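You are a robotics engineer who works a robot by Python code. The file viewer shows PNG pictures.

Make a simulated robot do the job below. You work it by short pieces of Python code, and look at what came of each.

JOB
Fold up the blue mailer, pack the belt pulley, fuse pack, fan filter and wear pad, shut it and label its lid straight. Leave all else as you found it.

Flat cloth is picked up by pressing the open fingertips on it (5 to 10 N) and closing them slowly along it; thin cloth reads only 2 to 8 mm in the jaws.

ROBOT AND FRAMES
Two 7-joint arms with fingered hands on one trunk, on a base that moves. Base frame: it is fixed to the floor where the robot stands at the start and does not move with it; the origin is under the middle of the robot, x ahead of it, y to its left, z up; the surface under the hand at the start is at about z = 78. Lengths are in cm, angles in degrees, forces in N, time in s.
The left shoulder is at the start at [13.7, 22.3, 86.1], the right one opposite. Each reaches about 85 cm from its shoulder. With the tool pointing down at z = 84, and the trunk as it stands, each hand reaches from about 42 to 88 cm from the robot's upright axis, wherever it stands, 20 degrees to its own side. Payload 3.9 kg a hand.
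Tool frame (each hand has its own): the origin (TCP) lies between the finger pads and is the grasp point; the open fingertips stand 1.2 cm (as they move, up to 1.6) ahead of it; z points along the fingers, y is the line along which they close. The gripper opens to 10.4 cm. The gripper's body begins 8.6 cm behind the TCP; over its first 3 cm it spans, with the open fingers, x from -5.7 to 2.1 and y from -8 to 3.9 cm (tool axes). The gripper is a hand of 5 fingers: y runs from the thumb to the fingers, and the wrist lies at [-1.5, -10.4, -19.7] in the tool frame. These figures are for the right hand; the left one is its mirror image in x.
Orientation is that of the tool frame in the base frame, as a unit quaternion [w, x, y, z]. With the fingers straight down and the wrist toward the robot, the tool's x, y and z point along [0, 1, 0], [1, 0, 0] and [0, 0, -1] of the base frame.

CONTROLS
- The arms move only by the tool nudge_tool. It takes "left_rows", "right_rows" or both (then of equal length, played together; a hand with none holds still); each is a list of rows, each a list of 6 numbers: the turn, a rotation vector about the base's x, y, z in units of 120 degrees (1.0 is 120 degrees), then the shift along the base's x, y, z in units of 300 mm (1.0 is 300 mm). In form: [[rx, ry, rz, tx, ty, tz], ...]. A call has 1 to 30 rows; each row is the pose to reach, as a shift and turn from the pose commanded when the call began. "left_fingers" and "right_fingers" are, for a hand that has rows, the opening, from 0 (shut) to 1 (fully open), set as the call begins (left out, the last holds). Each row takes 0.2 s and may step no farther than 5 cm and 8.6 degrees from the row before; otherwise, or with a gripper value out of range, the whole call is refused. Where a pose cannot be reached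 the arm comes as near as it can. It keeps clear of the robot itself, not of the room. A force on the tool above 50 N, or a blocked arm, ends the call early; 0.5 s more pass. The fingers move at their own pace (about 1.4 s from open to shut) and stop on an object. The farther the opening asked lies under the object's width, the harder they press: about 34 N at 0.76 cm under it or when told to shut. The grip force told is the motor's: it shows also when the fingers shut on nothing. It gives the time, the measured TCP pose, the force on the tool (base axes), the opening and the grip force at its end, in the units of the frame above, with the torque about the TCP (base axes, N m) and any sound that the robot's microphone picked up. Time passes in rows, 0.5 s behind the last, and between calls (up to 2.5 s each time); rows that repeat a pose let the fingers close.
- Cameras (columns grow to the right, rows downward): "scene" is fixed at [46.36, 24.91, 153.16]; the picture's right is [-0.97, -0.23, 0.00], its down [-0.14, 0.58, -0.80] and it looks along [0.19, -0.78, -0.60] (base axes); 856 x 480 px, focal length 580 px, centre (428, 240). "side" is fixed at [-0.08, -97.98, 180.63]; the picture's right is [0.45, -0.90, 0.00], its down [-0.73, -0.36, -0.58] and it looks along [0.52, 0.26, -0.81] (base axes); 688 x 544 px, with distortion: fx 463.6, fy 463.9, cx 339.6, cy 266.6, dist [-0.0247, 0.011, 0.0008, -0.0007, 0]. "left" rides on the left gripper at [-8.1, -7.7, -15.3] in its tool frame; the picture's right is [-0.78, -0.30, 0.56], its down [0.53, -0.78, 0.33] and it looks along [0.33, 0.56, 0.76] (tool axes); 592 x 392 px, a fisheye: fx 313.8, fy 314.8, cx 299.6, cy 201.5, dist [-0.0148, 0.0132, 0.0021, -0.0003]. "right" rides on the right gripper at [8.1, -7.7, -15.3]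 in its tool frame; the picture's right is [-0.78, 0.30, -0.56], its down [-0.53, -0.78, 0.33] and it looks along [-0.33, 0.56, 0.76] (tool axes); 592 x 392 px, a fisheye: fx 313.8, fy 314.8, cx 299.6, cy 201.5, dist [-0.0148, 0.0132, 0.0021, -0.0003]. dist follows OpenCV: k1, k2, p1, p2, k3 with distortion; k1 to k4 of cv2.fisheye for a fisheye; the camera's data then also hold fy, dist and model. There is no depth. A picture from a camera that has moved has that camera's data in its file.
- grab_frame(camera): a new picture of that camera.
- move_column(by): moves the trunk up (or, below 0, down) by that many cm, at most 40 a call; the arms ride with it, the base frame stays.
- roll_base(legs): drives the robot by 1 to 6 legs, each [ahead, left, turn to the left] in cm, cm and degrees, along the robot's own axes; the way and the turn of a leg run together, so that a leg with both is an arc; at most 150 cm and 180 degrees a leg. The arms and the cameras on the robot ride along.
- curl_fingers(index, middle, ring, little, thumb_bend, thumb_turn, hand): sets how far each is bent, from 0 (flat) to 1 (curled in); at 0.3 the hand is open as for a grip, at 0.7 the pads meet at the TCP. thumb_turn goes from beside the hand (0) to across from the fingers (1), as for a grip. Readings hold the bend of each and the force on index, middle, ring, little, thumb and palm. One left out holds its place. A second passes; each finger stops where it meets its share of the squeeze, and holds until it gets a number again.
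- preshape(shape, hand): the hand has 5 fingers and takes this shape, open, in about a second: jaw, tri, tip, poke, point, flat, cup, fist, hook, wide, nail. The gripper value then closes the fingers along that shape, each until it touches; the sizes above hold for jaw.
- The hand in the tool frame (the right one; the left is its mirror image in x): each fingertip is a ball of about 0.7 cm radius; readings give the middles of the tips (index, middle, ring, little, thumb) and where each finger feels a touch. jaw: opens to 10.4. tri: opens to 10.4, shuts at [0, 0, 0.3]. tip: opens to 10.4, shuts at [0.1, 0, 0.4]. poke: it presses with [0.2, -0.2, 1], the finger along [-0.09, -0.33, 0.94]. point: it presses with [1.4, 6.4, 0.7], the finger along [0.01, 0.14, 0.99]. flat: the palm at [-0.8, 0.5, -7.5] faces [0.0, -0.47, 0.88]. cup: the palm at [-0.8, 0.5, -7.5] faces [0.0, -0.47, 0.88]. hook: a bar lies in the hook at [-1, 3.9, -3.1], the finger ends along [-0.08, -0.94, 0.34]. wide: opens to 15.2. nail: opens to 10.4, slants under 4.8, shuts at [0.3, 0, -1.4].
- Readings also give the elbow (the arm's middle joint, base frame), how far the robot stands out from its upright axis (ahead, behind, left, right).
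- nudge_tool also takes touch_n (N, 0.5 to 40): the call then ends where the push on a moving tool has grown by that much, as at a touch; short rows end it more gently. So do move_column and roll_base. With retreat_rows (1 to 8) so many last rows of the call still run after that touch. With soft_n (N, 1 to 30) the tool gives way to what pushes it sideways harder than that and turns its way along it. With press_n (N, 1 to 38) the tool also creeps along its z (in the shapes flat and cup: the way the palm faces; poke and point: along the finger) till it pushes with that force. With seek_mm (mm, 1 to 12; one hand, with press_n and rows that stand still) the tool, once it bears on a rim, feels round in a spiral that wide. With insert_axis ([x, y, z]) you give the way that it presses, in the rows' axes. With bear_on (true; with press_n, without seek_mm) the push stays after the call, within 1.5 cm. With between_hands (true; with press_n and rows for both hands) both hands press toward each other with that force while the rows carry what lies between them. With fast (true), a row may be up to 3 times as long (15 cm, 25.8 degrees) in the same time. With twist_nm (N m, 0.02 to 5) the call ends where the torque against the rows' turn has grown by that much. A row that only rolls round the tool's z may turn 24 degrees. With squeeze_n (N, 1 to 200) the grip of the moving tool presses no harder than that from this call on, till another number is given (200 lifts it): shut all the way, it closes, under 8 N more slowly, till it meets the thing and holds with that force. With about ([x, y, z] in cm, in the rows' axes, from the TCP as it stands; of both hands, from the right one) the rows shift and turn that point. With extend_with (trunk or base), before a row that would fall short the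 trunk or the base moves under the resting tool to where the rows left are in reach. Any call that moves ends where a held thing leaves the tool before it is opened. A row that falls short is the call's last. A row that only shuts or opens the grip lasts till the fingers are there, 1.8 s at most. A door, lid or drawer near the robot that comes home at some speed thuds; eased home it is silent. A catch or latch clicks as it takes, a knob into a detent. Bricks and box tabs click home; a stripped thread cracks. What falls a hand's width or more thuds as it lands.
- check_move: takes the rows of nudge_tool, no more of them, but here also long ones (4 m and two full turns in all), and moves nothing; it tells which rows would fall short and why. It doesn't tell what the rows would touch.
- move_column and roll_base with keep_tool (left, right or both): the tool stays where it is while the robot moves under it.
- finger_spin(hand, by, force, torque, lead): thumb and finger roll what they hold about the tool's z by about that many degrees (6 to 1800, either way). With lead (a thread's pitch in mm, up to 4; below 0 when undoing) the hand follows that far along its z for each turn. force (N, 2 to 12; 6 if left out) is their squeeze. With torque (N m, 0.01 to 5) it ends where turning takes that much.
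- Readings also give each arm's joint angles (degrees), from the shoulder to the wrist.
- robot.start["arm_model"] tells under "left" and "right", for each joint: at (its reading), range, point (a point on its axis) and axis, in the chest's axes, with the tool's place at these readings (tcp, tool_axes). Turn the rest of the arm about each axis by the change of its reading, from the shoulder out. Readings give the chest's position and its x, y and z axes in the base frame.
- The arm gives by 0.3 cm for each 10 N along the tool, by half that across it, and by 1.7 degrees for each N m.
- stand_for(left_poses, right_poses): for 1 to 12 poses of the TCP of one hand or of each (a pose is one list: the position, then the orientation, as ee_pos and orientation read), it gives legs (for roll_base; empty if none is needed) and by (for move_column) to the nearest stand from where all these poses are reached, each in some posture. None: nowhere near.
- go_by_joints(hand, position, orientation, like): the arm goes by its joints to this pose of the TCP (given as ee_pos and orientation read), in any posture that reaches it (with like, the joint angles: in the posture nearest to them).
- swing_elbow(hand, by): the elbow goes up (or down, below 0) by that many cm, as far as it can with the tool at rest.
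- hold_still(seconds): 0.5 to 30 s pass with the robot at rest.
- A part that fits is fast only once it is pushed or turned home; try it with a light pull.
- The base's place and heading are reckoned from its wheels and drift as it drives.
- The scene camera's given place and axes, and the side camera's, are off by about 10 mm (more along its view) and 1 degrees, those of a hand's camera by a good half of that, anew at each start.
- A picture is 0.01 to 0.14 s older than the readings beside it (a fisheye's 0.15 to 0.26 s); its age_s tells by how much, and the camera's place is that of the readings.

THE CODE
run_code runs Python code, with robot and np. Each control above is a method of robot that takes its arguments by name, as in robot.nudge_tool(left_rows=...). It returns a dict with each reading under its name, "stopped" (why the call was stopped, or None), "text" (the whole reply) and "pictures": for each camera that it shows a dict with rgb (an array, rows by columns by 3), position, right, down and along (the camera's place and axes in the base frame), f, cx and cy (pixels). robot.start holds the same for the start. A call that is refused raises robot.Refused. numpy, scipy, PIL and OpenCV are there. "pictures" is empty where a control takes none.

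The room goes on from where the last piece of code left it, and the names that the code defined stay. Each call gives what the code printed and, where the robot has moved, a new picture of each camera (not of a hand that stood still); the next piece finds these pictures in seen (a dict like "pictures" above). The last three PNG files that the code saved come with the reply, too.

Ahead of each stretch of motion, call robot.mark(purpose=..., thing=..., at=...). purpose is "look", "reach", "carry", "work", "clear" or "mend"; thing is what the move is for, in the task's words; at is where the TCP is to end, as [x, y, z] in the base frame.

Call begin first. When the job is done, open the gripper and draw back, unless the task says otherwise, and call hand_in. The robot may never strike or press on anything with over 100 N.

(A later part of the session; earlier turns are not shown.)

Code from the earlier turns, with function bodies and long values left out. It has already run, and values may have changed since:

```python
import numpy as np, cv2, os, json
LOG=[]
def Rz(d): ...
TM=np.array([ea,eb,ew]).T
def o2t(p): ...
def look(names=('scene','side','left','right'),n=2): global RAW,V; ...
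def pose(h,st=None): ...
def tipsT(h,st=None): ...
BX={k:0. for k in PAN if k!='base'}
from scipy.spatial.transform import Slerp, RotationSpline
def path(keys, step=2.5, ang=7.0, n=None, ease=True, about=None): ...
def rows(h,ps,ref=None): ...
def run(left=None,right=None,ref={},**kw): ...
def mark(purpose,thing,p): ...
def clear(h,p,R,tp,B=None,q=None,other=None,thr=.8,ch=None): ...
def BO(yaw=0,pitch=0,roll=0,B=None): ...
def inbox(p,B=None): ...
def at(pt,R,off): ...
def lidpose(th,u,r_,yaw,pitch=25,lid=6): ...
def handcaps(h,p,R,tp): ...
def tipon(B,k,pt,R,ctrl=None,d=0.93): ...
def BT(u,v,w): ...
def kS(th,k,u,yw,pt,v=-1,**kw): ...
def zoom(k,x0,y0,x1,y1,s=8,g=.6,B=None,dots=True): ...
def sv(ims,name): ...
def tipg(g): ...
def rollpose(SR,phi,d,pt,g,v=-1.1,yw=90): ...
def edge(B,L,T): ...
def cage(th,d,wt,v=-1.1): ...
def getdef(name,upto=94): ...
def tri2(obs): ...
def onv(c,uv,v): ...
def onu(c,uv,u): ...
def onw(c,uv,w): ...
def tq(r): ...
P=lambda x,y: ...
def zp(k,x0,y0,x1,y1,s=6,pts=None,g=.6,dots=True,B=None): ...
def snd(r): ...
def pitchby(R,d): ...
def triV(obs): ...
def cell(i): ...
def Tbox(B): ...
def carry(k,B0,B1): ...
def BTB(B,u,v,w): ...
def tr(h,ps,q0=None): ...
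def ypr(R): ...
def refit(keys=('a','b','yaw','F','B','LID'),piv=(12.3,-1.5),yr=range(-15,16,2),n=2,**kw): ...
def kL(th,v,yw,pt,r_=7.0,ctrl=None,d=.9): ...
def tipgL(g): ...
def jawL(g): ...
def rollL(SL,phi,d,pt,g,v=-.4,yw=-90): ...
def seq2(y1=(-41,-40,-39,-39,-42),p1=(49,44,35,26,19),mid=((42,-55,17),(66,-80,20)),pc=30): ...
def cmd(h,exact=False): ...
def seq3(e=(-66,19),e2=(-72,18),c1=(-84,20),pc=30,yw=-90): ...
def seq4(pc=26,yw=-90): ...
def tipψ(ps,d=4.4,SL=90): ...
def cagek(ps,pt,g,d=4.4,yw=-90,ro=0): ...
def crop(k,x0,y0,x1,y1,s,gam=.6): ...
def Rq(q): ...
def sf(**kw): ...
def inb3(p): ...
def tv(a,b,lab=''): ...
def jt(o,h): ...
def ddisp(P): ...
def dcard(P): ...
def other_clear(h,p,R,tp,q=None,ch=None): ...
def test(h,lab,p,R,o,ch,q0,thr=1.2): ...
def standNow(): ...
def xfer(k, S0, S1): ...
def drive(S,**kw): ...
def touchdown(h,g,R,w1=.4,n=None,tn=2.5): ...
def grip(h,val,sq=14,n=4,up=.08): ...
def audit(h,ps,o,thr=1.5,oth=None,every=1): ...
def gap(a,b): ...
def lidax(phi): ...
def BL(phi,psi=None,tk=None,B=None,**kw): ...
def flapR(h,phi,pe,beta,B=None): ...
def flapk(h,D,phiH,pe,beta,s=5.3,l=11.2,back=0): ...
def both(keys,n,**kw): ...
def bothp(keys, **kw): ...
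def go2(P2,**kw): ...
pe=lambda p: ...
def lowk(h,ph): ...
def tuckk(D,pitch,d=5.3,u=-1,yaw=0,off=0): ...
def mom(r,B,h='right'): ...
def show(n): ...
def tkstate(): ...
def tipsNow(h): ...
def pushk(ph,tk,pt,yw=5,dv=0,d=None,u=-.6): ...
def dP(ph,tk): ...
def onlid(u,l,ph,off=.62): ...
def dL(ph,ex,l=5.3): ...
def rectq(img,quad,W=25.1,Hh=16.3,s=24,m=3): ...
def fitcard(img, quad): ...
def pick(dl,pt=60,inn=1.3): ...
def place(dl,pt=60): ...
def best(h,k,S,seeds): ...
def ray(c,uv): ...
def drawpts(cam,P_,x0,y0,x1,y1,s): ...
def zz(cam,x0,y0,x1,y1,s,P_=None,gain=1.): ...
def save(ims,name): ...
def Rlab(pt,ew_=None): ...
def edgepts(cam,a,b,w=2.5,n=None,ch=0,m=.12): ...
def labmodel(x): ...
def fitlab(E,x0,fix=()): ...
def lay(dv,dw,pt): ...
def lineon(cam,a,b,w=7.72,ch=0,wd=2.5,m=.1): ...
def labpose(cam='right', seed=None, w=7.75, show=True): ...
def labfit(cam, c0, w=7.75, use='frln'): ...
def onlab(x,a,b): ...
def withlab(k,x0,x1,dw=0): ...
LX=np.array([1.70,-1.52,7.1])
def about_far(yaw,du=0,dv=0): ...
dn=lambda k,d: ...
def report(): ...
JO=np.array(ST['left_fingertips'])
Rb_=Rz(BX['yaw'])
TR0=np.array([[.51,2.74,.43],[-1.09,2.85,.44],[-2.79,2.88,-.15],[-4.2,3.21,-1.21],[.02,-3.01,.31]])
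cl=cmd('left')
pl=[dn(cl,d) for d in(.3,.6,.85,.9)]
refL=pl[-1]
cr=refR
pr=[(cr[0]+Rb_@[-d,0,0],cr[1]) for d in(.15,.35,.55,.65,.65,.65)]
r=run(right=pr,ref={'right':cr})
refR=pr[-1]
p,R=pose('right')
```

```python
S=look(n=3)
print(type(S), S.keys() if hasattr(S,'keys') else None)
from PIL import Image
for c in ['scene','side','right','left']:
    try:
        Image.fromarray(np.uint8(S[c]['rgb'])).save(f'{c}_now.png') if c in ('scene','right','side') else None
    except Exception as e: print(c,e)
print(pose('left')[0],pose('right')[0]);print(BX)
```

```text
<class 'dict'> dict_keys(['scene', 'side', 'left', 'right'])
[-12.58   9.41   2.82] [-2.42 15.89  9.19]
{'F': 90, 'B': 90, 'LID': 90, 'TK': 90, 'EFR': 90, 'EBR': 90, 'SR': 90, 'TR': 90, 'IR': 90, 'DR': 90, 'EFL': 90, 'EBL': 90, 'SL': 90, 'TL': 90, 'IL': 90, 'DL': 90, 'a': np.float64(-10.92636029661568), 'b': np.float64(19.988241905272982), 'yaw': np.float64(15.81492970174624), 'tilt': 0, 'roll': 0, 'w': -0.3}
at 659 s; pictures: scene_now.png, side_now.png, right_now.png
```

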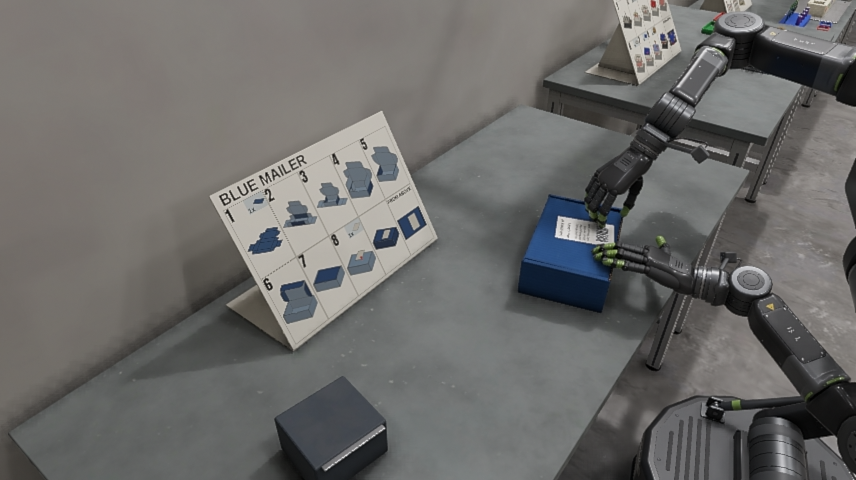

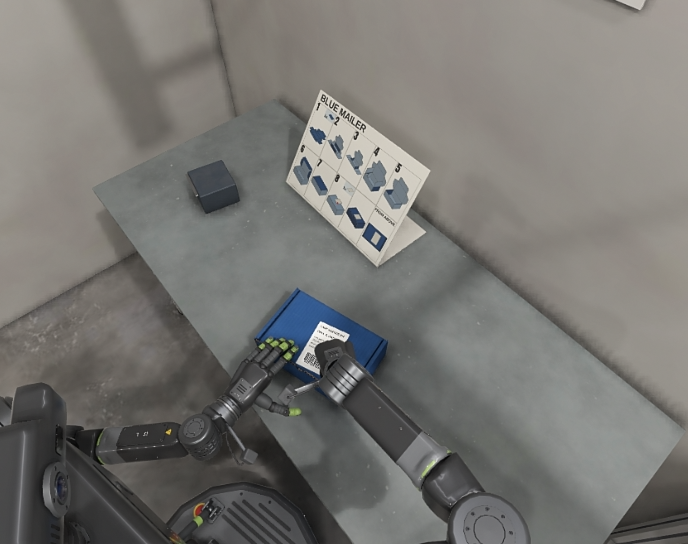

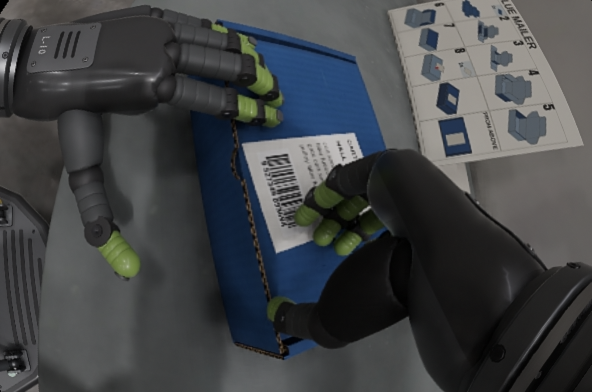

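```python
print(getdef('cell'))
import sys
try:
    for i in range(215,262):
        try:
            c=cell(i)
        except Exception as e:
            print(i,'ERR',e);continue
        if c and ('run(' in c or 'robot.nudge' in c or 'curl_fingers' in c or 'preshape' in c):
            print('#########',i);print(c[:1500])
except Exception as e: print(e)
```

```text
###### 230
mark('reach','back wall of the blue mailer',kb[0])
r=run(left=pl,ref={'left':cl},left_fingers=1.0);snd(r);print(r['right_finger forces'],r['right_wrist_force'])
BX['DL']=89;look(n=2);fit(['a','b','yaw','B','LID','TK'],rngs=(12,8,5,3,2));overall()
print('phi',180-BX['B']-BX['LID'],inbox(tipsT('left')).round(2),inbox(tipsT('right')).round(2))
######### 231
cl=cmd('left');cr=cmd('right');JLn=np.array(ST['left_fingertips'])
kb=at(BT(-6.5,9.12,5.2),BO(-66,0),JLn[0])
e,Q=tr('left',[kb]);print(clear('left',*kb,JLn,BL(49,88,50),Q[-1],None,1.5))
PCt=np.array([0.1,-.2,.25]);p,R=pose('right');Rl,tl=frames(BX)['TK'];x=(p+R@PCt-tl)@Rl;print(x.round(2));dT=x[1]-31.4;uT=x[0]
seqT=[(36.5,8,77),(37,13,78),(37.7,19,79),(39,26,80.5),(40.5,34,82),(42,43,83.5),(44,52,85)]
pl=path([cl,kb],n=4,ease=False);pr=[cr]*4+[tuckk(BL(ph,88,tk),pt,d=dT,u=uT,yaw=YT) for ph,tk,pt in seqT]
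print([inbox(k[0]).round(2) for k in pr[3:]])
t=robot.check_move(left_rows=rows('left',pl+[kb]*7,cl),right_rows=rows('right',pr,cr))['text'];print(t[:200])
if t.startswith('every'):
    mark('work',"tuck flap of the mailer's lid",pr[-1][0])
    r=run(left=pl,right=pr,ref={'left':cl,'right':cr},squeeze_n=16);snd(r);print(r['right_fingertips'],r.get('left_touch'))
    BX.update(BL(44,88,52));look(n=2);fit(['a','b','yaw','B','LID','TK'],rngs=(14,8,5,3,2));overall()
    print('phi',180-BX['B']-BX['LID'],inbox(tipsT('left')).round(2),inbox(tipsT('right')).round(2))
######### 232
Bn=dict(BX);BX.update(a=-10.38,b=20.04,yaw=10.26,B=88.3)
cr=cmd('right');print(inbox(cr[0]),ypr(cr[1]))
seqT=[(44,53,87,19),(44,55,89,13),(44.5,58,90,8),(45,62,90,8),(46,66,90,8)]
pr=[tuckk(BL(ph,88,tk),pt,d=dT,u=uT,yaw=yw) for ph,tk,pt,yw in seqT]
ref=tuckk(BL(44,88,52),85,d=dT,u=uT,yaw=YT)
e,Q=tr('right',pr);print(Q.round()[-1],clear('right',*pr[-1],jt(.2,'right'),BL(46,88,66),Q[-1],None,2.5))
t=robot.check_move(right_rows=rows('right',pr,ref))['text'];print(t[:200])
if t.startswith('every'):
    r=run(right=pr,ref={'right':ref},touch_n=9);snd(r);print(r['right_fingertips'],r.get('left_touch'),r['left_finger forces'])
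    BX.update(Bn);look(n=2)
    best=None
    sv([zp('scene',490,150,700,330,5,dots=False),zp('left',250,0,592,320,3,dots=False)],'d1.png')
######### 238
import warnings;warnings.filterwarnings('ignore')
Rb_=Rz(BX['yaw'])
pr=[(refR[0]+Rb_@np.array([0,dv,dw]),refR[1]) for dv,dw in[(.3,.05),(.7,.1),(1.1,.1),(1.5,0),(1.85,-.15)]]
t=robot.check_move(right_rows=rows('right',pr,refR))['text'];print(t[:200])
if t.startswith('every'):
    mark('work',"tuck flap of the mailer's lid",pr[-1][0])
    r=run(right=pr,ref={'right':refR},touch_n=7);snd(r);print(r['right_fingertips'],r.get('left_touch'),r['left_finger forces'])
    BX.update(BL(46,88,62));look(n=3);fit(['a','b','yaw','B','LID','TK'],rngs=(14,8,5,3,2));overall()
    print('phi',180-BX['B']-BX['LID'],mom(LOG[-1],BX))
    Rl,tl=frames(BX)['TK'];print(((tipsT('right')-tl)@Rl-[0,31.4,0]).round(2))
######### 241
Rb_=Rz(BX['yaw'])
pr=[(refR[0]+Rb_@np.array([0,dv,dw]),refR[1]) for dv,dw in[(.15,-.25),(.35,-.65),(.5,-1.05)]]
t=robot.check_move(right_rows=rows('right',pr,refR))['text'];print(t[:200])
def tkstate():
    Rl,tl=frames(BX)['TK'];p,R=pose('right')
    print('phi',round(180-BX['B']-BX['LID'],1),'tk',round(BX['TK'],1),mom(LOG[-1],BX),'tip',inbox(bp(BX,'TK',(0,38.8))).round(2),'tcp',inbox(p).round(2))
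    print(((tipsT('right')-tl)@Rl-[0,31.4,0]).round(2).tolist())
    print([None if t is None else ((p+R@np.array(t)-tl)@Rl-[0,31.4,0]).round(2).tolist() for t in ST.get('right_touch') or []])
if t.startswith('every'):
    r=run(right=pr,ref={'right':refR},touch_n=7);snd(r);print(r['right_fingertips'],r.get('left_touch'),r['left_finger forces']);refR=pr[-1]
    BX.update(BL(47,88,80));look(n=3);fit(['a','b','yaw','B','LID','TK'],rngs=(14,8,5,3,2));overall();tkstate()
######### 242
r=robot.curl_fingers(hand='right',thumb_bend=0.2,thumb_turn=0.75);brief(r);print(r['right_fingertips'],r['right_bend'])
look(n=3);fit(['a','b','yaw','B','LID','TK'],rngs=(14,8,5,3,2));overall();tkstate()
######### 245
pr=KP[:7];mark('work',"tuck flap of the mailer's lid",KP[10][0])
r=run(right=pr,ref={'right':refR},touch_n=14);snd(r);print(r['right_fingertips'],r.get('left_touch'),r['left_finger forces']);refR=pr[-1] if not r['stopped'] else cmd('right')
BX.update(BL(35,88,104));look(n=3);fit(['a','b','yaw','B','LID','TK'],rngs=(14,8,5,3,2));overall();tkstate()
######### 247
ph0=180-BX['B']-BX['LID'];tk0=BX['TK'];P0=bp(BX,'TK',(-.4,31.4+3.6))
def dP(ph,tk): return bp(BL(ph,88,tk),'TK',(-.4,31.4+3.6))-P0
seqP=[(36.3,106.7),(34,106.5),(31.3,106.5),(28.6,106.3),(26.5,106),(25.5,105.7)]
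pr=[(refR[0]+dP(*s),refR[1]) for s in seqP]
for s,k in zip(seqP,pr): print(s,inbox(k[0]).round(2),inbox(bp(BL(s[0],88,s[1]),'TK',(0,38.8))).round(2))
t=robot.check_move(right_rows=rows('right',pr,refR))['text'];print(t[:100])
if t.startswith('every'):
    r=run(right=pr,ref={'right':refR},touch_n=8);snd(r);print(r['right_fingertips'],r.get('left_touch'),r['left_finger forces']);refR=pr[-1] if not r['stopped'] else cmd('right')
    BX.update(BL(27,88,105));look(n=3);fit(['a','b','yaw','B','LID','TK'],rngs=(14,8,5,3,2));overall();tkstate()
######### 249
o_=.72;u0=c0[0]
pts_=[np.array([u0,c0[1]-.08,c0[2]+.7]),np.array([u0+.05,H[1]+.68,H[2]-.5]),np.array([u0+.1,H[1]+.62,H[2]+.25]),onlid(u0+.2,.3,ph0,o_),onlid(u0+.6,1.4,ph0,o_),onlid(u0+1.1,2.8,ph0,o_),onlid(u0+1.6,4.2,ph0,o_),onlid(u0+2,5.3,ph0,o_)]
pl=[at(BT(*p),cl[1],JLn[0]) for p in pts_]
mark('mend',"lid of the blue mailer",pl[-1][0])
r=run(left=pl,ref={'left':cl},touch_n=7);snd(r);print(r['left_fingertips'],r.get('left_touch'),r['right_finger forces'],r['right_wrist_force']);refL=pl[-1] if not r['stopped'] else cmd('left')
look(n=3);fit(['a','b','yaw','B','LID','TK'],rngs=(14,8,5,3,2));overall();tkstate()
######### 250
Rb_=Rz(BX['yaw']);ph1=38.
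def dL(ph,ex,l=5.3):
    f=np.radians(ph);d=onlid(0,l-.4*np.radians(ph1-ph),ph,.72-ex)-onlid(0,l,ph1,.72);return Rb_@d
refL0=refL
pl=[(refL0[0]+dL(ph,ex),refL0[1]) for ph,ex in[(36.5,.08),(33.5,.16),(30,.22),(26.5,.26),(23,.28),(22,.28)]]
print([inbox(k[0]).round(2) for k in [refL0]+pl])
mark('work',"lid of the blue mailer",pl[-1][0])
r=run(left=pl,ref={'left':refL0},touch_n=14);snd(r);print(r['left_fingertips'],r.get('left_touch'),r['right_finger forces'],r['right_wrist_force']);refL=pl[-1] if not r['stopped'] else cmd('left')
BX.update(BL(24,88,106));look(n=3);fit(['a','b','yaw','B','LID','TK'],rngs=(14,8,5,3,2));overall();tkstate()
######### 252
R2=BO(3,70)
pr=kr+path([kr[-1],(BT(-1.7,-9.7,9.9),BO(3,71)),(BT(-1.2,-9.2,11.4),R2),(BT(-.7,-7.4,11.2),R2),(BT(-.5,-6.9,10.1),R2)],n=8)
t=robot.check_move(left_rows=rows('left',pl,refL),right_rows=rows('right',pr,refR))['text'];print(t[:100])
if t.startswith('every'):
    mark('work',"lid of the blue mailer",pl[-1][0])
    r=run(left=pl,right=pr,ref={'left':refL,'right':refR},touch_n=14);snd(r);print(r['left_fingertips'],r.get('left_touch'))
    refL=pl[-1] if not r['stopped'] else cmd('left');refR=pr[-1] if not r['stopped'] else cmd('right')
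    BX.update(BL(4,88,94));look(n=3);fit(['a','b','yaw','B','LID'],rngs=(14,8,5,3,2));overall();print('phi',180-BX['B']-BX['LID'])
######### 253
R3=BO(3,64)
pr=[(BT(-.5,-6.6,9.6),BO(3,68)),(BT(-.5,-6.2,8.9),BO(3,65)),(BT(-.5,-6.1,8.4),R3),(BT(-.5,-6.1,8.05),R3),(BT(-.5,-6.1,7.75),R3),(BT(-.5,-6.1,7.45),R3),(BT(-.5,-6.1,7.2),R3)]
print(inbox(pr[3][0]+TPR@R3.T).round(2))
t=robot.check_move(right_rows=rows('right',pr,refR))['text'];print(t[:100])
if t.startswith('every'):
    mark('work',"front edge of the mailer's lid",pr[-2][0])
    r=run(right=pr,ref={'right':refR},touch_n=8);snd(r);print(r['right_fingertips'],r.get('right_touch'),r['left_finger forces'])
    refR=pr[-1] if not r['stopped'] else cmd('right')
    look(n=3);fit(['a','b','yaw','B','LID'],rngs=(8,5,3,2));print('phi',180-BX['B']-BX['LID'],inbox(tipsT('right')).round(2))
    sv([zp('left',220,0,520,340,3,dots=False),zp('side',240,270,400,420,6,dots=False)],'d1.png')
at 659 s; pictures: none, as the robot has not moved
```

```python
idx=[]
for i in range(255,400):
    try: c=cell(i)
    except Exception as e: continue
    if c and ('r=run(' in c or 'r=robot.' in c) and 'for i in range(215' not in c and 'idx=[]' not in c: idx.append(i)
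print(idx)
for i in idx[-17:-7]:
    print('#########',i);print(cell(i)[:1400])
```

```text
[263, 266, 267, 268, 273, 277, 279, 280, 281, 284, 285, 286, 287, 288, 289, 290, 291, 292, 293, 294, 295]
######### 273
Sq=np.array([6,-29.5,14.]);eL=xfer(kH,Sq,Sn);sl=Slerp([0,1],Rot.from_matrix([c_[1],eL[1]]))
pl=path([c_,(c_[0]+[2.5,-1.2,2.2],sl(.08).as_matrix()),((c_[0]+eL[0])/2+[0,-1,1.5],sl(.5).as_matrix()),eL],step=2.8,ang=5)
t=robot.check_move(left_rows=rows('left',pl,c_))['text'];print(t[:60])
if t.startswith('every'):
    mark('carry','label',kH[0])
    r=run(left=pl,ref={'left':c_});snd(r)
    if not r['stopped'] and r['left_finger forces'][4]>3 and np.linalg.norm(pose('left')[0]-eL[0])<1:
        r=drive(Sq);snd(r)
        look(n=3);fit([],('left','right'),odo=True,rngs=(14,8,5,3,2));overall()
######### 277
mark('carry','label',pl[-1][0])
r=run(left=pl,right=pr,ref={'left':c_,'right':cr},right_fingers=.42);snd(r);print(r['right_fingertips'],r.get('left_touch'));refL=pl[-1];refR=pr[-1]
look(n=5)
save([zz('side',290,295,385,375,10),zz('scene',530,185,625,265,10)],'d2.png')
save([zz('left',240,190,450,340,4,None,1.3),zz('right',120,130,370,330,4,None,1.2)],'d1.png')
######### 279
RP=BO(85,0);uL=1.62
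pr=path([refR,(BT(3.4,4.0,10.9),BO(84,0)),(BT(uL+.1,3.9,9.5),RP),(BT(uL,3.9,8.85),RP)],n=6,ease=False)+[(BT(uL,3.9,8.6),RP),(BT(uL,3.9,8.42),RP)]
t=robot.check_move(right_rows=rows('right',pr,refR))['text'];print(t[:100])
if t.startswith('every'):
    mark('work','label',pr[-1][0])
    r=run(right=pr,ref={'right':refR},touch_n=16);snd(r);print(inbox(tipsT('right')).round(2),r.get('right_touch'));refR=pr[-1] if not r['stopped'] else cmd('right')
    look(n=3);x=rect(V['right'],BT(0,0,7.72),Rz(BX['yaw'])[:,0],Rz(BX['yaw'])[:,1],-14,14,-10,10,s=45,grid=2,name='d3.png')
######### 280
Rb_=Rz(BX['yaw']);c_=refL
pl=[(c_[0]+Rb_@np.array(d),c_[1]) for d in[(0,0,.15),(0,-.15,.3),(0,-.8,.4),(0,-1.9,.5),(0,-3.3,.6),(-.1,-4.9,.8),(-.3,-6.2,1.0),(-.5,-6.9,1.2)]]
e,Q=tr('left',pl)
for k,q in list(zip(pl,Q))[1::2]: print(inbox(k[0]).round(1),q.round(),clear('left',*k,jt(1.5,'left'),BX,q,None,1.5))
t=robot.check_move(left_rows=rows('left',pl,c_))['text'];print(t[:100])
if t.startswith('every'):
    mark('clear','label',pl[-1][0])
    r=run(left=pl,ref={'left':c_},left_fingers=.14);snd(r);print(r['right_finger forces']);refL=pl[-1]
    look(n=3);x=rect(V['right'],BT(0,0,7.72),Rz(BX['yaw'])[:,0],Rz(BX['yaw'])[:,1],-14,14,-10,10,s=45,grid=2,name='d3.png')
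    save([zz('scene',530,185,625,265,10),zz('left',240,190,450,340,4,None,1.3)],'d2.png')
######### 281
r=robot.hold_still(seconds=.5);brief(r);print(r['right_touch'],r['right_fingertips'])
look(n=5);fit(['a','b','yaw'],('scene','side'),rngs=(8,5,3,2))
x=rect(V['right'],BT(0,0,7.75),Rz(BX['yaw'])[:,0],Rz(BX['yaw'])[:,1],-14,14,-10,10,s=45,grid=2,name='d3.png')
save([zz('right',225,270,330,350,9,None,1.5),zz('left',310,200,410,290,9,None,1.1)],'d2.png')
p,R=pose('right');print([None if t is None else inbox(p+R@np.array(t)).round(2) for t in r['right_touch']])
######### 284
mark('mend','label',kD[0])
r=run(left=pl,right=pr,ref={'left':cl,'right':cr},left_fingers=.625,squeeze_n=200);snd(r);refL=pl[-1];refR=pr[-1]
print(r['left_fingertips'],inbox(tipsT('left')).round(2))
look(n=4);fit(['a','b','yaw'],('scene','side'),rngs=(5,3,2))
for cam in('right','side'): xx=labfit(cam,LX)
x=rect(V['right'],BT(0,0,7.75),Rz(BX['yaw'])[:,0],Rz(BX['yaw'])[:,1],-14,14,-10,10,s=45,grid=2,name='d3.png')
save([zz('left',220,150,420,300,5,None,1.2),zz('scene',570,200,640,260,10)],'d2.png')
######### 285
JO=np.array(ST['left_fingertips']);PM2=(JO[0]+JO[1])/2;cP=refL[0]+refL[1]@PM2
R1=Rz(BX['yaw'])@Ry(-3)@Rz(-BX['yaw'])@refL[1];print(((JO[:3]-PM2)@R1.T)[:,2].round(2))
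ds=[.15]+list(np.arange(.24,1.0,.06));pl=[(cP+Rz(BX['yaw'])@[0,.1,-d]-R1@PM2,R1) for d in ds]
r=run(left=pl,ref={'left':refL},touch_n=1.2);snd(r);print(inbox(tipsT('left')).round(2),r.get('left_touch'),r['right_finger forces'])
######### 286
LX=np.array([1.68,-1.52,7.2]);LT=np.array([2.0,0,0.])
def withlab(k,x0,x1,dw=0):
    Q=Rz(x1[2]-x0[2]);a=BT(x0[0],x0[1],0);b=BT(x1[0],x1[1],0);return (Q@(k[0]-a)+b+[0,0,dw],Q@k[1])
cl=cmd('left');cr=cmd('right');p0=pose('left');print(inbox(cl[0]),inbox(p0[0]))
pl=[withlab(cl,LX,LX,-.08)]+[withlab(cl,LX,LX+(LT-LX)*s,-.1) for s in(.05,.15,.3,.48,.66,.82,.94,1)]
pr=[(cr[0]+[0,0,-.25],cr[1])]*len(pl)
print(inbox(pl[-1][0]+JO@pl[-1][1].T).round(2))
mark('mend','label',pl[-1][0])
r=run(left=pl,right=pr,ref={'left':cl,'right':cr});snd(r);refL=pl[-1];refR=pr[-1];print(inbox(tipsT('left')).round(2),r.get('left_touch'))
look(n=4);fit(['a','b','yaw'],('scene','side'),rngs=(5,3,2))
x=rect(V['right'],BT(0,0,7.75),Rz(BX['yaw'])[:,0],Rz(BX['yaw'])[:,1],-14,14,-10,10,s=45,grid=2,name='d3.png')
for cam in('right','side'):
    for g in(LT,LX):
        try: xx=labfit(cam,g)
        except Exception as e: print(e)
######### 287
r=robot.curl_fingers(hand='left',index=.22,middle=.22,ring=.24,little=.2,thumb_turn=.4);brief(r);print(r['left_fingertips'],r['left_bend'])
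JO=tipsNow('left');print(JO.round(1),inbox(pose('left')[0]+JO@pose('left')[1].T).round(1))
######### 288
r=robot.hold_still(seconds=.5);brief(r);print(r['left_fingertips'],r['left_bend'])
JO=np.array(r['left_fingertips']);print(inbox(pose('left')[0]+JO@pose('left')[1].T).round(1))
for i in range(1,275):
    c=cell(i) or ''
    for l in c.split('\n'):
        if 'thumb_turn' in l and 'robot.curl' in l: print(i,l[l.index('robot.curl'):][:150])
at 659 s; pictures: none, as the robot has not moved
```

```python
Rb_=Rz(BX['yaw'])
def fb(v): return ((TM.T@np.array(v))@Rb_).round(1) if v is not None else None
for L in LOG[-19:]:
    print(L['time_s'],L['stopped'] and L['stopped'][:30],'| L',fb(L['left_wrist_force']),fb(L.get('left_mean force')),L['left_opening'],L['left_finger forces'],'| R',fb(L['right_wrist_force']),fb(L.get('right_mean force')),L['right_finger forces'],L['right_touch'])
```

```text
Traceback (most recent call last):
  File "code301", line 4, in <module>
    print(L['time_s'],L['stopped'] and L['stopped'][:30],'| L',fb(L['left_wrist_force']),fb(L.get('left_mean force')),L['left_opening'],L['left_finger forces'],'| R',fb(L['right_wrist_force']),fb(L.get('right_mean force')),L['right_finger forces'],L['right_touch'])
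                                                                                                                                                                                                                                                        ~^^^^^^^^^^^^^^^
KeyError: 'right_touch'
at 659 s; pictures: none, as the robot has not moved
```

```python
for L in LOG[-19:]:
    print(L['time_s'],L['stopped'] and L['stopped'][:30],'| L',fb(L['left_wrist_force']),fb(L.get('left_mean force')),L['left_opening'],L['left_finger forces'],'| R',fb(L['right_wrist_force']),fb(L.get('right_mean force')),L['right_finger forces'],L.get('right_touch'))
```

```text
614.2 None | L [ 0.6 -0.  -0.4] None 0.0 [4.6, 2.4, 0.0, 0.0, 6.5, 0.0] | R [ 0.6 -0.   0.5] None [0.1, 0.0, 0.0, 0.0, 0.0, 0.0] None
618.8 None | L [-0.4  0.5 -1.2] None 0.0 [5.6, 2.3, 0.1, 0.0, 7.4, 0.0] | R [-0.2  1.2  0.6] None [0.1, 0.0, 0.1, 0.0, 0.0, 0.0] None
621.9 None | L [ 0.3 -0.3 -0.3] None 0.0 [4.6, 2.1, 0.0, 0.1, 6.8, 0.1] | R [-0.3  0.3  0.2] None [0.0, 0.1, 0.1, 0.1, 0.1, 0.0] None
625.3 None | L [-0.2 -0.4 -1.7] None 0.0 [4.7, 2.2, 0.0, 0.0, 6.9, 0.1] | R [0.  0.5 0. ] None [0.1, 0.0, 0.1, 0.0, 0.0, 0.1] None
628.9 None | L [-0.9  1.  -0.7] None 0.0 [4.8, 2.0, 0.1, 0.0, 6.7, 0.0] | R [ 1.6 -2.  13.2] None [0.5, 3.8, 0.0, 0.1, 8.1, 0.0] [[1.0, 3.02, 1.2], [-1.35, 2.64, 1.11], None, None, [0.47, -3.45, 1.21]]
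631.8 None | L [ 0.6  0.4 -0.7] None 1.3 [0.0, 0.0, 0.0, 0.0, 0.0, 0.0] | R [-2.9 -1.  11. ] None [0.0, 3.7, 0.0, 0.1, 7.6, 0.0] [None, [-1.29, 2.73, 1.16], None, None, [0.19, -3.19, 1.17]]
632.3 None | L [-0.2  0.8  0.5] [-0.1  0.   0.1] 1.3 [0.0, 0.0, 0.1, 0.1, 0.1, 0.0] | R [-2.5  0.1 11.2] [-2.9 -0.6 11.3] [0.0, 1.2, 0.0, 0.0, 10.2, 0.0] [None, [-1.36, 2.81, 1.23], None, None, [0.24, -3.23, 1.18]]
635.7 None | L [0.1 0.3 0. ] None 6.74 [0.0, 0.1, 0.0, 0.0, 0.0, 0.0] | R [0.7 0.9 3. ] None [1.0, 1.7, 0.0, 0.0, 0.0, 0.1] [[0.97, 3.15, 1.23], [-1.44, 2.65, 1.18], None, None, None]
639.1 stopped in row 14 (left hand): | L [0.5 0.7 0.7] None 6.81 [0.2, 0.8, 0.1, 0.0, 0.1, 0.0] | R [ 0.  -0.9  1.9] None [0.0, 1.3, 0.0, 0.1, 0.0, 0.0] [None, [-1.41, 2.76, 1.31], None, None, None]
641.3 None | L [-0.2 -1.6  3.8] None 6.81 [0.7, 3.1, 0.1, 0.0, 0.0, 0.1] | R [1.2 0.9 1.8] None [0.0, 3.1, 0.0, 0.1, 0.0, 0.0] [None, [-1.26, 2.82, 1.17], None, None, None]
642.5 None | L [-0.8  0.1 -0.3] [ 0.  -0.4  0.6] 10.29 [0.0, 0.0, 0.0, 0.0, 0.1, 0.1] | R [ 0.6 -0.6  2.5] [ 0.2 -0.3  3.4] [0.2, 3.0, 0.1, 0.0, 0.1, 0.1] [None, [-1.35, 2.73, 1.2], None, None, None]
643.0 None | L [-0.7  1.   0.2] [-0.3 -0.1 -0.1] 10.47 [0.1, 0.0, 0.0, 0.0, 0.0, 0.1] | R [-0.  -1.5  3.5] [ 0.3 -0.4  3.3] [0.1, 3.2, 0.1, 0.0, 0.0, 0.0] [None, [-1.34, 2.68, 1.21], None, None, None]
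644.4 None | L [-0.2  0.3 -0.1] [-0.1 -0.1  0. ] 10.24 [0.0, 0.1, 0.1, 0.0, 0.1, 0.0] | R [1.  0.4 4.5] [ 0.8 -0.3  3.7] [0.0, 4.4, 0.1, 0.0, 0.1, 0.1] [None, [-1.27, 2.66, 1.17], None, None, None]
647.9 None | L [ 1.5  1.1 10. ] None 12.42 [0.2, 6.1, 3.6, 0.0, 0.0, 0.1] | R [-1.4 -0.2 15.8] None [4.5, 6.3, 0.1, 0.0, 5.8, 0.1] [[0.92, 2.32, 1.08], [-1.19, 2.44, 0.96], None, None, [0.49, -1.87, 1.02]]
649.1 None | L [ 1.8 -0.5  8.6] [ 1.9  0.4 10. ] 12.42 [2.6, 5.7, 0.9, 0.0, 0.0, 0.0] | R [-1.   0.6 18.4] [-0.4 -0.5 17.4] [2.5, 3.2, 0.1, 0.0, 13.7, 0.1] [[0.95, 3.52, 1.25], [-1.38, 2.7, 1.17], None, None, [0.22, -3.81, 1.18]]
652.9 None | L [-0.1  1.1 10.2] None 12.42 [0.0, 5.7, 4.5, 0.0, 0.1, 0.1] | R [ 0.4 -0.3  2.6] None [2.3, 0.1, 0.0, 0.1, 0.0, 0.0] [[1.04, 2.91, 1.23], None, None, None, None]
655.1 stopped in row 9 (right hand): | L [-1.   0.4  5.5] None 12.37 [0.1, 5.0, 0.2, 0.1, 0.0, 0.1] | R [ 4.5 -1.7  5.3] None [7.1, 0.0, 0.0, 0.1, 0.1, 0.1] [[1.02, 2.94, 1.28], None, None, None, None]
657.4 None | L [-0.7 -0.7 16.8] [-0.2  0.8 15.5] 12.43 [4.5, 8.2, 3.2, 0.1, 0.1, 0.0] | R [11.9  1.  11.9] [10.7  1.1 11.6] [16.2, 0.2, 0.1, 0.0, 0.1, 0.0] [[0.95, 2.77, 1.07], None, None, None, None]
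659.2 None | L [ 0.3 -0.4 13.8] [ 0.7 -1.5 14. ] 12.34 [6.1, 6.7, 1.4, 0.1, 0.0, 0.0] | R [-1.5  1.5  9.6] [-0.4  1.6 10.7] [9.7, 0.1, 0.1, 0.1, 0.0, 0.0] [[0.98, 3.75, 1.18], None, None, None, None]
at 659 s; pictures: none, as the robot has not moved
```

```python
from scipy.spatial.transform import Rotation as Rot
LX=np.array([1.7,-1.52,7.2])
def poseL(L,h):
    q=L[h+'_orientation'];R=Rot.from_quat([q[1],q[2],q[3],q[0]]).as_matrix()
    return np.array(L[h+'_ee_pos']),R
print(getdef('pose'));print(getdef('o2t'));print(getdef('tips'))
def tolab(p): 
    b=inbox(p);d=b[:2]-LX[:2];return np.r_[Rz(-LX[2])[:2,:2]@d,b[2]]
for L in LOG[-14:]:
    p,R=poseL(L,'right')
    tl=L.get('right_touch') or []
    print(L['time_s'],[None if t is None else tolab(o2t(p+R@np.array(t))).round(2).tolist() for t in tl],'tip0',tolab(o2t(p+R@np.array(L['right_fingertips'][0]))).round(2),L['right_fingertips'][0])
import inspect
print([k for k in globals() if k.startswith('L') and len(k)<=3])
print(LW if 'LW' in globals() else None, LL if 'LL' in globals() else None)
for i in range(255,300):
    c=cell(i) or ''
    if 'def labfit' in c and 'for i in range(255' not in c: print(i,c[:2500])
```

```text
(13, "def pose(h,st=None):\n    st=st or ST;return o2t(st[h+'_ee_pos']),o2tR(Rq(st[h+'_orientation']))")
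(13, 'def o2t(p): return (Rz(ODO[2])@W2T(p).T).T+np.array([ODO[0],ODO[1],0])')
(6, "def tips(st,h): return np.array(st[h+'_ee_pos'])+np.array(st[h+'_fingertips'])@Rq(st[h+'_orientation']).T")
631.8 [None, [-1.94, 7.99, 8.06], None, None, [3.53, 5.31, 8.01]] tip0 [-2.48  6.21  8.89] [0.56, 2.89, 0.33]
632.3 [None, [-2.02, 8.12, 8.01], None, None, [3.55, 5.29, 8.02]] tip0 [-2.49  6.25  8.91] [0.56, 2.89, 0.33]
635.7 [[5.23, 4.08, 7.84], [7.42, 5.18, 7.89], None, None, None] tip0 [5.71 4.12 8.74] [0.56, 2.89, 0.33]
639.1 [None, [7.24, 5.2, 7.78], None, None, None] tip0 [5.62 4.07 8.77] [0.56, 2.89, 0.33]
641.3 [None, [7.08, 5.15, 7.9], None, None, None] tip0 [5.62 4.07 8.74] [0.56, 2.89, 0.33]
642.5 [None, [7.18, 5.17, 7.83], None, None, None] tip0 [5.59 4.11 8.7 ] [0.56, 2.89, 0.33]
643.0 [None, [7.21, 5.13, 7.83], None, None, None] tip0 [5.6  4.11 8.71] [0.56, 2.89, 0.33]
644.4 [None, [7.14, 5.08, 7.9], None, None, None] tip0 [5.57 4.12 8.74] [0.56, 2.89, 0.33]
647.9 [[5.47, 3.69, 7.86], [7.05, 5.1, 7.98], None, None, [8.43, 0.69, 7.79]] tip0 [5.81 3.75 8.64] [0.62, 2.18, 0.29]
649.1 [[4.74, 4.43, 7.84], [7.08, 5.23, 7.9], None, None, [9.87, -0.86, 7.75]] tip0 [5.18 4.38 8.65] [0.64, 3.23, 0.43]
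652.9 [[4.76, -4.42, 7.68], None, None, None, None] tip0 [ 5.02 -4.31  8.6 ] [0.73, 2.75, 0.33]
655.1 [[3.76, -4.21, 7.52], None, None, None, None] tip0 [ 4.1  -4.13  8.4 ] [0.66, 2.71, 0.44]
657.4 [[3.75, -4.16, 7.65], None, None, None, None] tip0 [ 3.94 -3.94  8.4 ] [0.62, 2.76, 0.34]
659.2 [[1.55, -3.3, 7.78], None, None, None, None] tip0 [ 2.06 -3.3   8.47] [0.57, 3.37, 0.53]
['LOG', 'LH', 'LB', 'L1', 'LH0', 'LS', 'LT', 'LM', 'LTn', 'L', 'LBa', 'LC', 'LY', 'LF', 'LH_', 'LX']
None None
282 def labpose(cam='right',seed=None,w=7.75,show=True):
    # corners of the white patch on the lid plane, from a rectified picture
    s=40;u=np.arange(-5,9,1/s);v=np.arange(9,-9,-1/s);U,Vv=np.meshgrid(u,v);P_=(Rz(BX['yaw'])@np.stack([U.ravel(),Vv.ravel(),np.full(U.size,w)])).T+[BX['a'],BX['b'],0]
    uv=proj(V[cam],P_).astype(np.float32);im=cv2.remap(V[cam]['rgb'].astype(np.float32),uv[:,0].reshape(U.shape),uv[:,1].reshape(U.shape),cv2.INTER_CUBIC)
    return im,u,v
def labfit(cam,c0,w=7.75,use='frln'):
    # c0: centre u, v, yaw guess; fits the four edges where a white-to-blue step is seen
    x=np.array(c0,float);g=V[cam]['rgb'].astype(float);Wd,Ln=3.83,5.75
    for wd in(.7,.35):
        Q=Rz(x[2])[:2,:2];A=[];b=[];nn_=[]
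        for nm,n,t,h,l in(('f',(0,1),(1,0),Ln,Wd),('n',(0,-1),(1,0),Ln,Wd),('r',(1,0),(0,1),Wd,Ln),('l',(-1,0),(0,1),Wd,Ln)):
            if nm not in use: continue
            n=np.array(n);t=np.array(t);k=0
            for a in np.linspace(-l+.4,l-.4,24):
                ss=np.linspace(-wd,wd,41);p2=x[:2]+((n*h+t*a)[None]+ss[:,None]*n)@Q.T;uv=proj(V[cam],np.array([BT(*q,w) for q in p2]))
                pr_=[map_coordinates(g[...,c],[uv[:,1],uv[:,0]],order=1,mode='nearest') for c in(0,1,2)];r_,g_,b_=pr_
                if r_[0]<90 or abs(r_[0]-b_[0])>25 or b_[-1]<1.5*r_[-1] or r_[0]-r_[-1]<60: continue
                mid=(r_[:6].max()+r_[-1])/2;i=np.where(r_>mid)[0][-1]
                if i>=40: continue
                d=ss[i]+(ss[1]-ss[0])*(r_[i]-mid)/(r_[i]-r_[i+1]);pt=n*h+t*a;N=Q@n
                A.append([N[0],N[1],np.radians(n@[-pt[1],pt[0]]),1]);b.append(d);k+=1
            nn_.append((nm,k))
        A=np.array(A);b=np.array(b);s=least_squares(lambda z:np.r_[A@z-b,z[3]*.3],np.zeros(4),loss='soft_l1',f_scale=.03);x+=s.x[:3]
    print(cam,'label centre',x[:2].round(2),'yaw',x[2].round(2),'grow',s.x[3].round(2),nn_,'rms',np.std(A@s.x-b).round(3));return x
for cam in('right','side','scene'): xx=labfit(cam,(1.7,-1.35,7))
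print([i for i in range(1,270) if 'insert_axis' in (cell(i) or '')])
at 659 s; pictures: none, as the robot has not moved
```

```python
for L in LOG:
    for h in('left','right'):
        t=L.get(h+'_touch')
        if t and t[4] is not None and L[h+'_finger forces'][4]>1.0:
            d=np.array(t[4])-np.array(L[h+'_fingertips'][4])
            if np.linalg.norm(d)>.8 and np.linalg.norm(d)<1.3:
                p,R=poseL(L,h)
                print(L['time_s'],h,L[h+'_shape'],L[h+'_opening'],'tip',L[h+'_fingertips'][4],'d',d.round(2),'|d|',np.linalg.norm(d).round(2),'F',L[h+'_finger forces'][4],'up in tool',R[2].round(2))
print({(h,L[h+'_shape']) for L in LOG for h in('left','right')})
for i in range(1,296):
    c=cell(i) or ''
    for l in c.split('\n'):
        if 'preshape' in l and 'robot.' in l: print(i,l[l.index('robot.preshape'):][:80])
```

```text
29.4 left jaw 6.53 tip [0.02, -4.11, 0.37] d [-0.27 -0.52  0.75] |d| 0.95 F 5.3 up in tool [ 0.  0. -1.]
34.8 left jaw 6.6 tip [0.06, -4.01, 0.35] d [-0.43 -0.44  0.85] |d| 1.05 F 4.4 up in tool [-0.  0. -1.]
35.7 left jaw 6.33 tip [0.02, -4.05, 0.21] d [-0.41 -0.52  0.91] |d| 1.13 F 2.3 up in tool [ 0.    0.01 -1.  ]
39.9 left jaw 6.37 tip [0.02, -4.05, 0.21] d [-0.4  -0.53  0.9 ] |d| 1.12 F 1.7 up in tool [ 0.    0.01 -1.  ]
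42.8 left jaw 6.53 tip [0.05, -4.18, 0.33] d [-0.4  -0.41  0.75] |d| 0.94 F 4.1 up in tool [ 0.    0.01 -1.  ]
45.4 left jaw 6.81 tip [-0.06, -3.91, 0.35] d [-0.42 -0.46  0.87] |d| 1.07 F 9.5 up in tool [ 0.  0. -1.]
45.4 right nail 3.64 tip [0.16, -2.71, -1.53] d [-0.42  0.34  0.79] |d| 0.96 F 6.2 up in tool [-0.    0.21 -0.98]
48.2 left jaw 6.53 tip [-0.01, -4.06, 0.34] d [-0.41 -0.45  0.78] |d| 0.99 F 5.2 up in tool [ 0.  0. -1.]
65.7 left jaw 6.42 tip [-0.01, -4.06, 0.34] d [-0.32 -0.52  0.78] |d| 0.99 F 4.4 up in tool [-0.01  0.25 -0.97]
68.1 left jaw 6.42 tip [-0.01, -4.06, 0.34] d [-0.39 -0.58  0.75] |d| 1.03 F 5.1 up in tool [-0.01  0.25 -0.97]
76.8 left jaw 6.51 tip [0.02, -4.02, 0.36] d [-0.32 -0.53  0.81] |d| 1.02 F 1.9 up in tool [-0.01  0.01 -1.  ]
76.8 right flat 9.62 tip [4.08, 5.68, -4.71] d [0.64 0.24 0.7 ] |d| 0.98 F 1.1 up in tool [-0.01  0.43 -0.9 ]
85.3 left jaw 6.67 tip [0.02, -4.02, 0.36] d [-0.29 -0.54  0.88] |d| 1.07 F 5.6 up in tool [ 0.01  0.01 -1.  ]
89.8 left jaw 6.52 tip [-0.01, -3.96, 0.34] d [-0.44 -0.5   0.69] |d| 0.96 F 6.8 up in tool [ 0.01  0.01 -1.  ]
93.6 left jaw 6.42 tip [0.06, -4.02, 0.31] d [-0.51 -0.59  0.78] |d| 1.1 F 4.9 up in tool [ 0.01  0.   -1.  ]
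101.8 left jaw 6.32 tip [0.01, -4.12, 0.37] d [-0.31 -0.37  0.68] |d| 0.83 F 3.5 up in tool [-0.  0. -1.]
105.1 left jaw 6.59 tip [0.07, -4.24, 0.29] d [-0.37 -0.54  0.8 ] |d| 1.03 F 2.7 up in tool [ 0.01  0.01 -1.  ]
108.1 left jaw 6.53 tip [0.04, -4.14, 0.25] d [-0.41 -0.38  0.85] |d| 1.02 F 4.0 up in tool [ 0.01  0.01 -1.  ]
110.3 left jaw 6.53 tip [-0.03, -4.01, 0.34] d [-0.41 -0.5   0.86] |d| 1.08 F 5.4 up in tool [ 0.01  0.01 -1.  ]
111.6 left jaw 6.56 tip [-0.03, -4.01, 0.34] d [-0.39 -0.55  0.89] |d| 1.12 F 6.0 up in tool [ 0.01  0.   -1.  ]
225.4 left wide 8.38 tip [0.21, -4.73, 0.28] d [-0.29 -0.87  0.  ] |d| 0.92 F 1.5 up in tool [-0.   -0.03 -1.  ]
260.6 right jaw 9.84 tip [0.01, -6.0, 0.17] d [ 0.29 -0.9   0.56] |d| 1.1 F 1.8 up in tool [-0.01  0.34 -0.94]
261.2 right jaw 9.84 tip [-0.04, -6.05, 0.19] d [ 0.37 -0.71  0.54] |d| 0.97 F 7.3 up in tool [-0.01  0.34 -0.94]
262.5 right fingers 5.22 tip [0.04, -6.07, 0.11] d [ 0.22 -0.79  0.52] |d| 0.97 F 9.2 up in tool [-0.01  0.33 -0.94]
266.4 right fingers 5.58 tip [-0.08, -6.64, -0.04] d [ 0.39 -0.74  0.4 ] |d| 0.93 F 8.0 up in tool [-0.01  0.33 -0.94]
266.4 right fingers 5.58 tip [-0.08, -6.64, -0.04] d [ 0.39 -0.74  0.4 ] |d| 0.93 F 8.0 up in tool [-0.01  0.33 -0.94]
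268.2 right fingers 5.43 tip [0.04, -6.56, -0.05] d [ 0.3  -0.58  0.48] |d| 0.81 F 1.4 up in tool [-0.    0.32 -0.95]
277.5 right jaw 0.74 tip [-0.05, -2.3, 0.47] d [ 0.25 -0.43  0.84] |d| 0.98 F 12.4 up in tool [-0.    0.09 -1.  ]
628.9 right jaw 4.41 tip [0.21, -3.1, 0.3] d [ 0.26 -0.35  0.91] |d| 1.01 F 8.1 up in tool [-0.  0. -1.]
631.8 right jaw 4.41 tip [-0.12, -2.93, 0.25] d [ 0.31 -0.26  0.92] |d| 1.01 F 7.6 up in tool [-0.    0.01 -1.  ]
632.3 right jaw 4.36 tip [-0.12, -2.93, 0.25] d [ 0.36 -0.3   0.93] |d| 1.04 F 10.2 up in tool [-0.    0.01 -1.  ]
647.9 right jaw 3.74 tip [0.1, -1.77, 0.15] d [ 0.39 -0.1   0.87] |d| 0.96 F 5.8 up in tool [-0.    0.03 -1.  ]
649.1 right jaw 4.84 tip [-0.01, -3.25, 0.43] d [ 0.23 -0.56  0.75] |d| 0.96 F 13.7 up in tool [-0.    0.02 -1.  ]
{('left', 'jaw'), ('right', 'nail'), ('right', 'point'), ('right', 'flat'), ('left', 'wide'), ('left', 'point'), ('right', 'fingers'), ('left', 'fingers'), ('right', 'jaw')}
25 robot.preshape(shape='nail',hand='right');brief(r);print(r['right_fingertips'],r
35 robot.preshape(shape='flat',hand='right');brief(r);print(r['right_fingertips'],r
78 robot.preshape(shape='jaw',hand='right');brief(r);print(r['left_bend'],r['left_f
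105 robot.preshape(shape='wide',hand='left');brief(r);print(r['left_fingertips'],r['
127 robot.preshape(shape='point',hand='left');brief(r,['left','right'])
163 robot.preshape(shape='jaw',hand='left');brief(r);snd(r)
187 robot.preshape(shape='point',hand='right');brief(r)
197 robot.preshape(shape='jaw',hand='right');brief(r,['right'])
at 659 s; pictures: none, as the robot has not moved
```

```python
Rb_=Rz(BX['yaw']);cr=refR;cl=refL
print(getdef('onlab'));print(onlab(LX,4.7,-4.6))
print(inbox(cr[0]).round(2),inbox(cmd('right')[0]).round(2),inbox(tipsT('right')).round(2));print(inbox(tipsT('left')).round(2))
NT=np.array([0.02,-3.34,1.2])
for yw,pt in[(97,38),(85,38),(75,38),(65,38),(85,30)]:
    RS=BO(yw,pt);kS=at(BT(*onlab(LX,4.75,-4.6),7.68),RS,NT)
    sl=Slerp([0,1],Rot.from_matrix([cr[1],RS]));n0=cr[0]+cr[1]@NT;n1=kS[0]+RS@NT
    keys=[cr,at(n0+[0,0,1.6],sl(.06).as_matrix(),NT),at((n0+n1)/2+[0,0,1.8],sl(.55).as_matrix(),NT),at(n1+[0,0,.6],RS,NT)]
    pr=path(keys,step=2.5,ang=6,about=NT)+[kS]
    e,Q=tr('right',pr);t=robot.check_move(right_rows=rows('right',pr,cr))['text']
    print(yw,pt,len(pr),Q[-1].round(),t[:80],clear('right',*kS,TR0,BX,Q[-1],handcaps('left',*cl,JO),1.0))
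    print(inbox(kS[0]+TR0@RS.T).round(1).tolist())
```

```text
None
[ 6.94 -5.49]
[ 7.37 -6.49  8.51] [ 7.34 -6.52  8.44] [[ 4.15 -4.54  8.47]
 [ 5.62 -3.53  8.68]
 [ 6.62 -2.28  9.36]
 [ 7.19 -1.   10.48]
 [ 9.39 -8.18  9.03]]
[[ -3.37  -5.12   8.03]
 [ -4.88  -4.49   8.  ]
 [ -6.75  -5.25   8.19]
 [ -8.78  -6.93   9.28]
 [  5.37 -16.03   7.08]]
97 38 13 [ 53.  29. -51.  78. 124. -67. -77.] every row is in reach
right fingertips at the last pose, as now bent (base frame {'th/LID': 0.1}
[[2.8, -6.5, 12.0], [2.5, -4.9, 12.1], [2.6, -3.2, 12.6], [2.8, -1.7, 13.6], [7.3, -5.5, 8.6]]
85 38 12 [ 51.  36. -55.  88. 122. -50. -70.] every row is in reach
right fingertips at the last pose, as now bent (base frame {'th/LID': 0.1}
[[2.6, -5.6, 12.0], [2.7, -4.0, 12.1], [3.2, -2.3, 12.6], [3.7, -1.0, 13.6], [7.3, -5.5, 8.6]]
75 38 11 [ 52.  41. -62.  97. 119. -34. -63.] every row is in reach
right fingertips at the last pose, as now bent (base frame {'th/LID': 0.1}
[[2.7, -4.8, 12.0], [3.0, -3.3, 12.1], [3.8, -1.7, 12.6], [4.5, -0.5, 13.6], [7.3, -5.6, 8.6]]
65 38 10 [  90.   44. -117.  104.   64.   13.   15.] every row is in reach
right fingertips at the last pose, as now bent (base frame {'th/LID': 0.1}
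[[2.9, -4.1, 12.0], [3.5, -2.6, 12.1], [4.5, -1.2, 12.6], [5.4, -0.1, 13.6], [7.2, -5.6, 8.6]]
85 30 11 [ 60.  37. -65.  90. 118. -47. -62.] every row is in reach
right fingertips at the last pose, as now bent (base frame {'th/LID': 0.1}
[[2.1, -5.6, 11.4], [2.1, -3.9, 11.4], [2.5, -2.3, 12.0], [2.9, -0.9, 13.0], [7.1, -5.5, 8.6]]
at 659 s; pictures: scene, side
```

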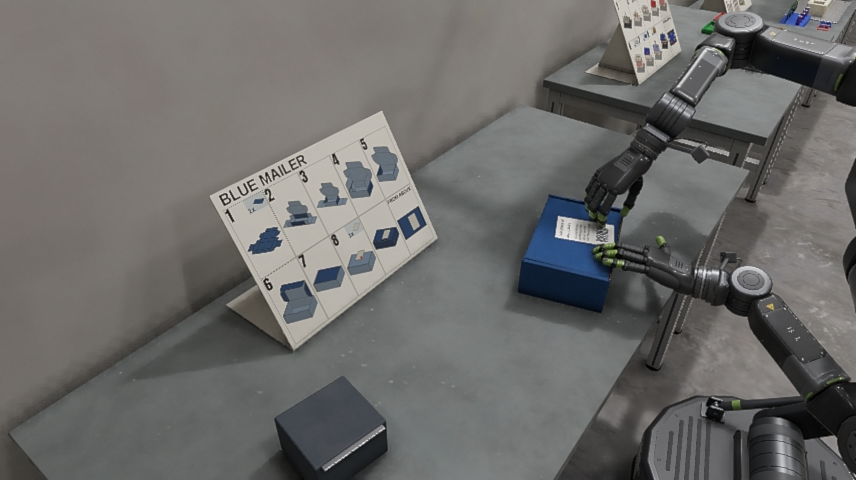

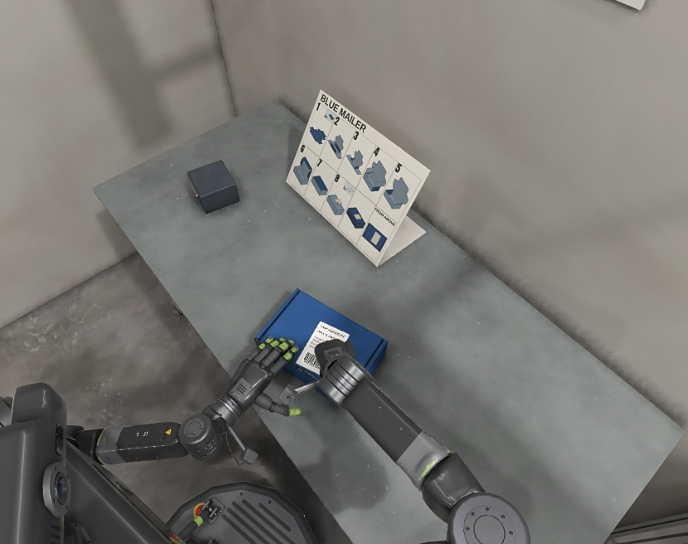

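```python
RS=BO(90,37);kS=at(BT(*onlab(LX,4.7,-4.5),7.68),RS,NT)
sl=Slerp([0,1],Rot.from_matrix([cr[1],RS]));n0=cr[0]+cr[1]@NT;n1=kS[0]+RS@NT
keys=[cr,at(n0+[0,0,1.5],sl(.06).as_matrix(),NT),at((n0+n1)/2+[0,0,1.5],sl(.55).as_matrix(),NT),at(n1+[0,0,.6],RS,NT)]
pr=path(keys,step=2.5,ang=5.5,about=NT)+[dn(kS,-.2),dn(kS,.1),dn(kS,.3),dn(kS,.3)]
e,Q=tr('right',pr);print(Q.round())
t=robot.check_move(right_rows=rows('right',pr,cr))['text'];print(t[:60])
dq=np.abs(np.diff(Q,axis=0)).max();print(dq)
if t.startswith('every') and dq<30:
    mark('mend','label',pr[-1][0])
    r=run(right=pr,ref={'right':cr});snd(r);refR=pr[-1]
    p,R=pose('right');print([None if x is None else tolab(p+R@np.array(x)).round(2) for x in r.get('right_touch') or []],r['right_fingertips'],r.get('right_touch'),fb(r['right_wrist_force']),fb(r['left_wrist_force']))
    report()
    for cam in('right','side'): xx=labfit(cam,LX)
```

```text
[[  95.   35. -103.  109.   68.  -47.   29.]
 [  93.   38. -101.  109.   70.  -43.   22.]
 [  90.   40.  -99.  109.   74.  -39.   15.]
 [  88.   41.  -97.  107.   80.  -35.    5.]
 [  85.   42.  -94.  106.   88.  -33.   -6.]
 [  81.   43.  -91.  104.   97.  -32.  -19.]
 [  77.   43.  -86.  101.  105.  -33.  -32.]
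 [  71.   42.  -79.   98.  113.  -36.  -44.]
 [  66.   41.  -73.   95.  118.  -40.  -54.]
 [  61.   39.  -66.   91.  122.  -46.  -63.]
 [  56.   36.  -60.   87.  124.  -52.  -70.]
 [  54.   34.  -56.   85.  124.  -56.  -72.]
 [  52.   33.  -54.   84.  122.  -57.  -72.]
 [  51.   32.  -52.   84.  120.  -58.  -72.]
 [  50.   31.  -50.   84.  119.  -59.  -71.]
 [  49.   31.  -48.   84.  117.  -60.  -71.]]
every row is in reach
right fingertips at the last pose, as 
13.020981587318815
t 662.9 stopped: None | ["right joints allow a turn about the tool's z of: [40.0, -120.0]"]
right p [-4.73 16.14 10.43] y [-0.77 -0.23  0.6 ] z [-0.57 -0.17 -0.8 ] F [-0.47  1.1   1.6 ] open 4.31 ff [0.2, 0.0, 0.0, 0.0, 1.6, 0.1] q [ 62.  37. -70.  85. 136. -50. -80.] elb [39.  6. 22.]
[]
[None, None, None, None, array([ 4.51, -4.88,  7.6 ])] [[0.61, 2.83, 0.35], [-1.15, 2.88, 0.44], [-2.79, 2.88, -0.15], [-4.2, 3.21, -1.21], [0.04, -2.9, 0.32]] [None, None, None, None, [0.44, -3.19, 1.16]] [-0.2  1.2  1.6] [ 0.1 -0.8 13.6]
{'a': (-10.93, 0.1), 'b': (19.97, 0.0), 'yaw': (16.0, 0.1)} ODO [-0.45 -0.1  -0.3 ] {'scene': 231, 'side': 194} med 0.41
right label centre [ 1.7  -1.78] yaw 9.34 grow -0.04 [('f', 0), ('n', 19), ('r', 3), ('l', 20)] rms 0.058
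side label centre [ 1.75 -1.55] yaw 7.24 grow 0.03 [('f', 23), ('n', 23), ('r', 1), ('l', 24)] rms 0.025
at 663 s; pictures: scene, right, side, d3.png
```

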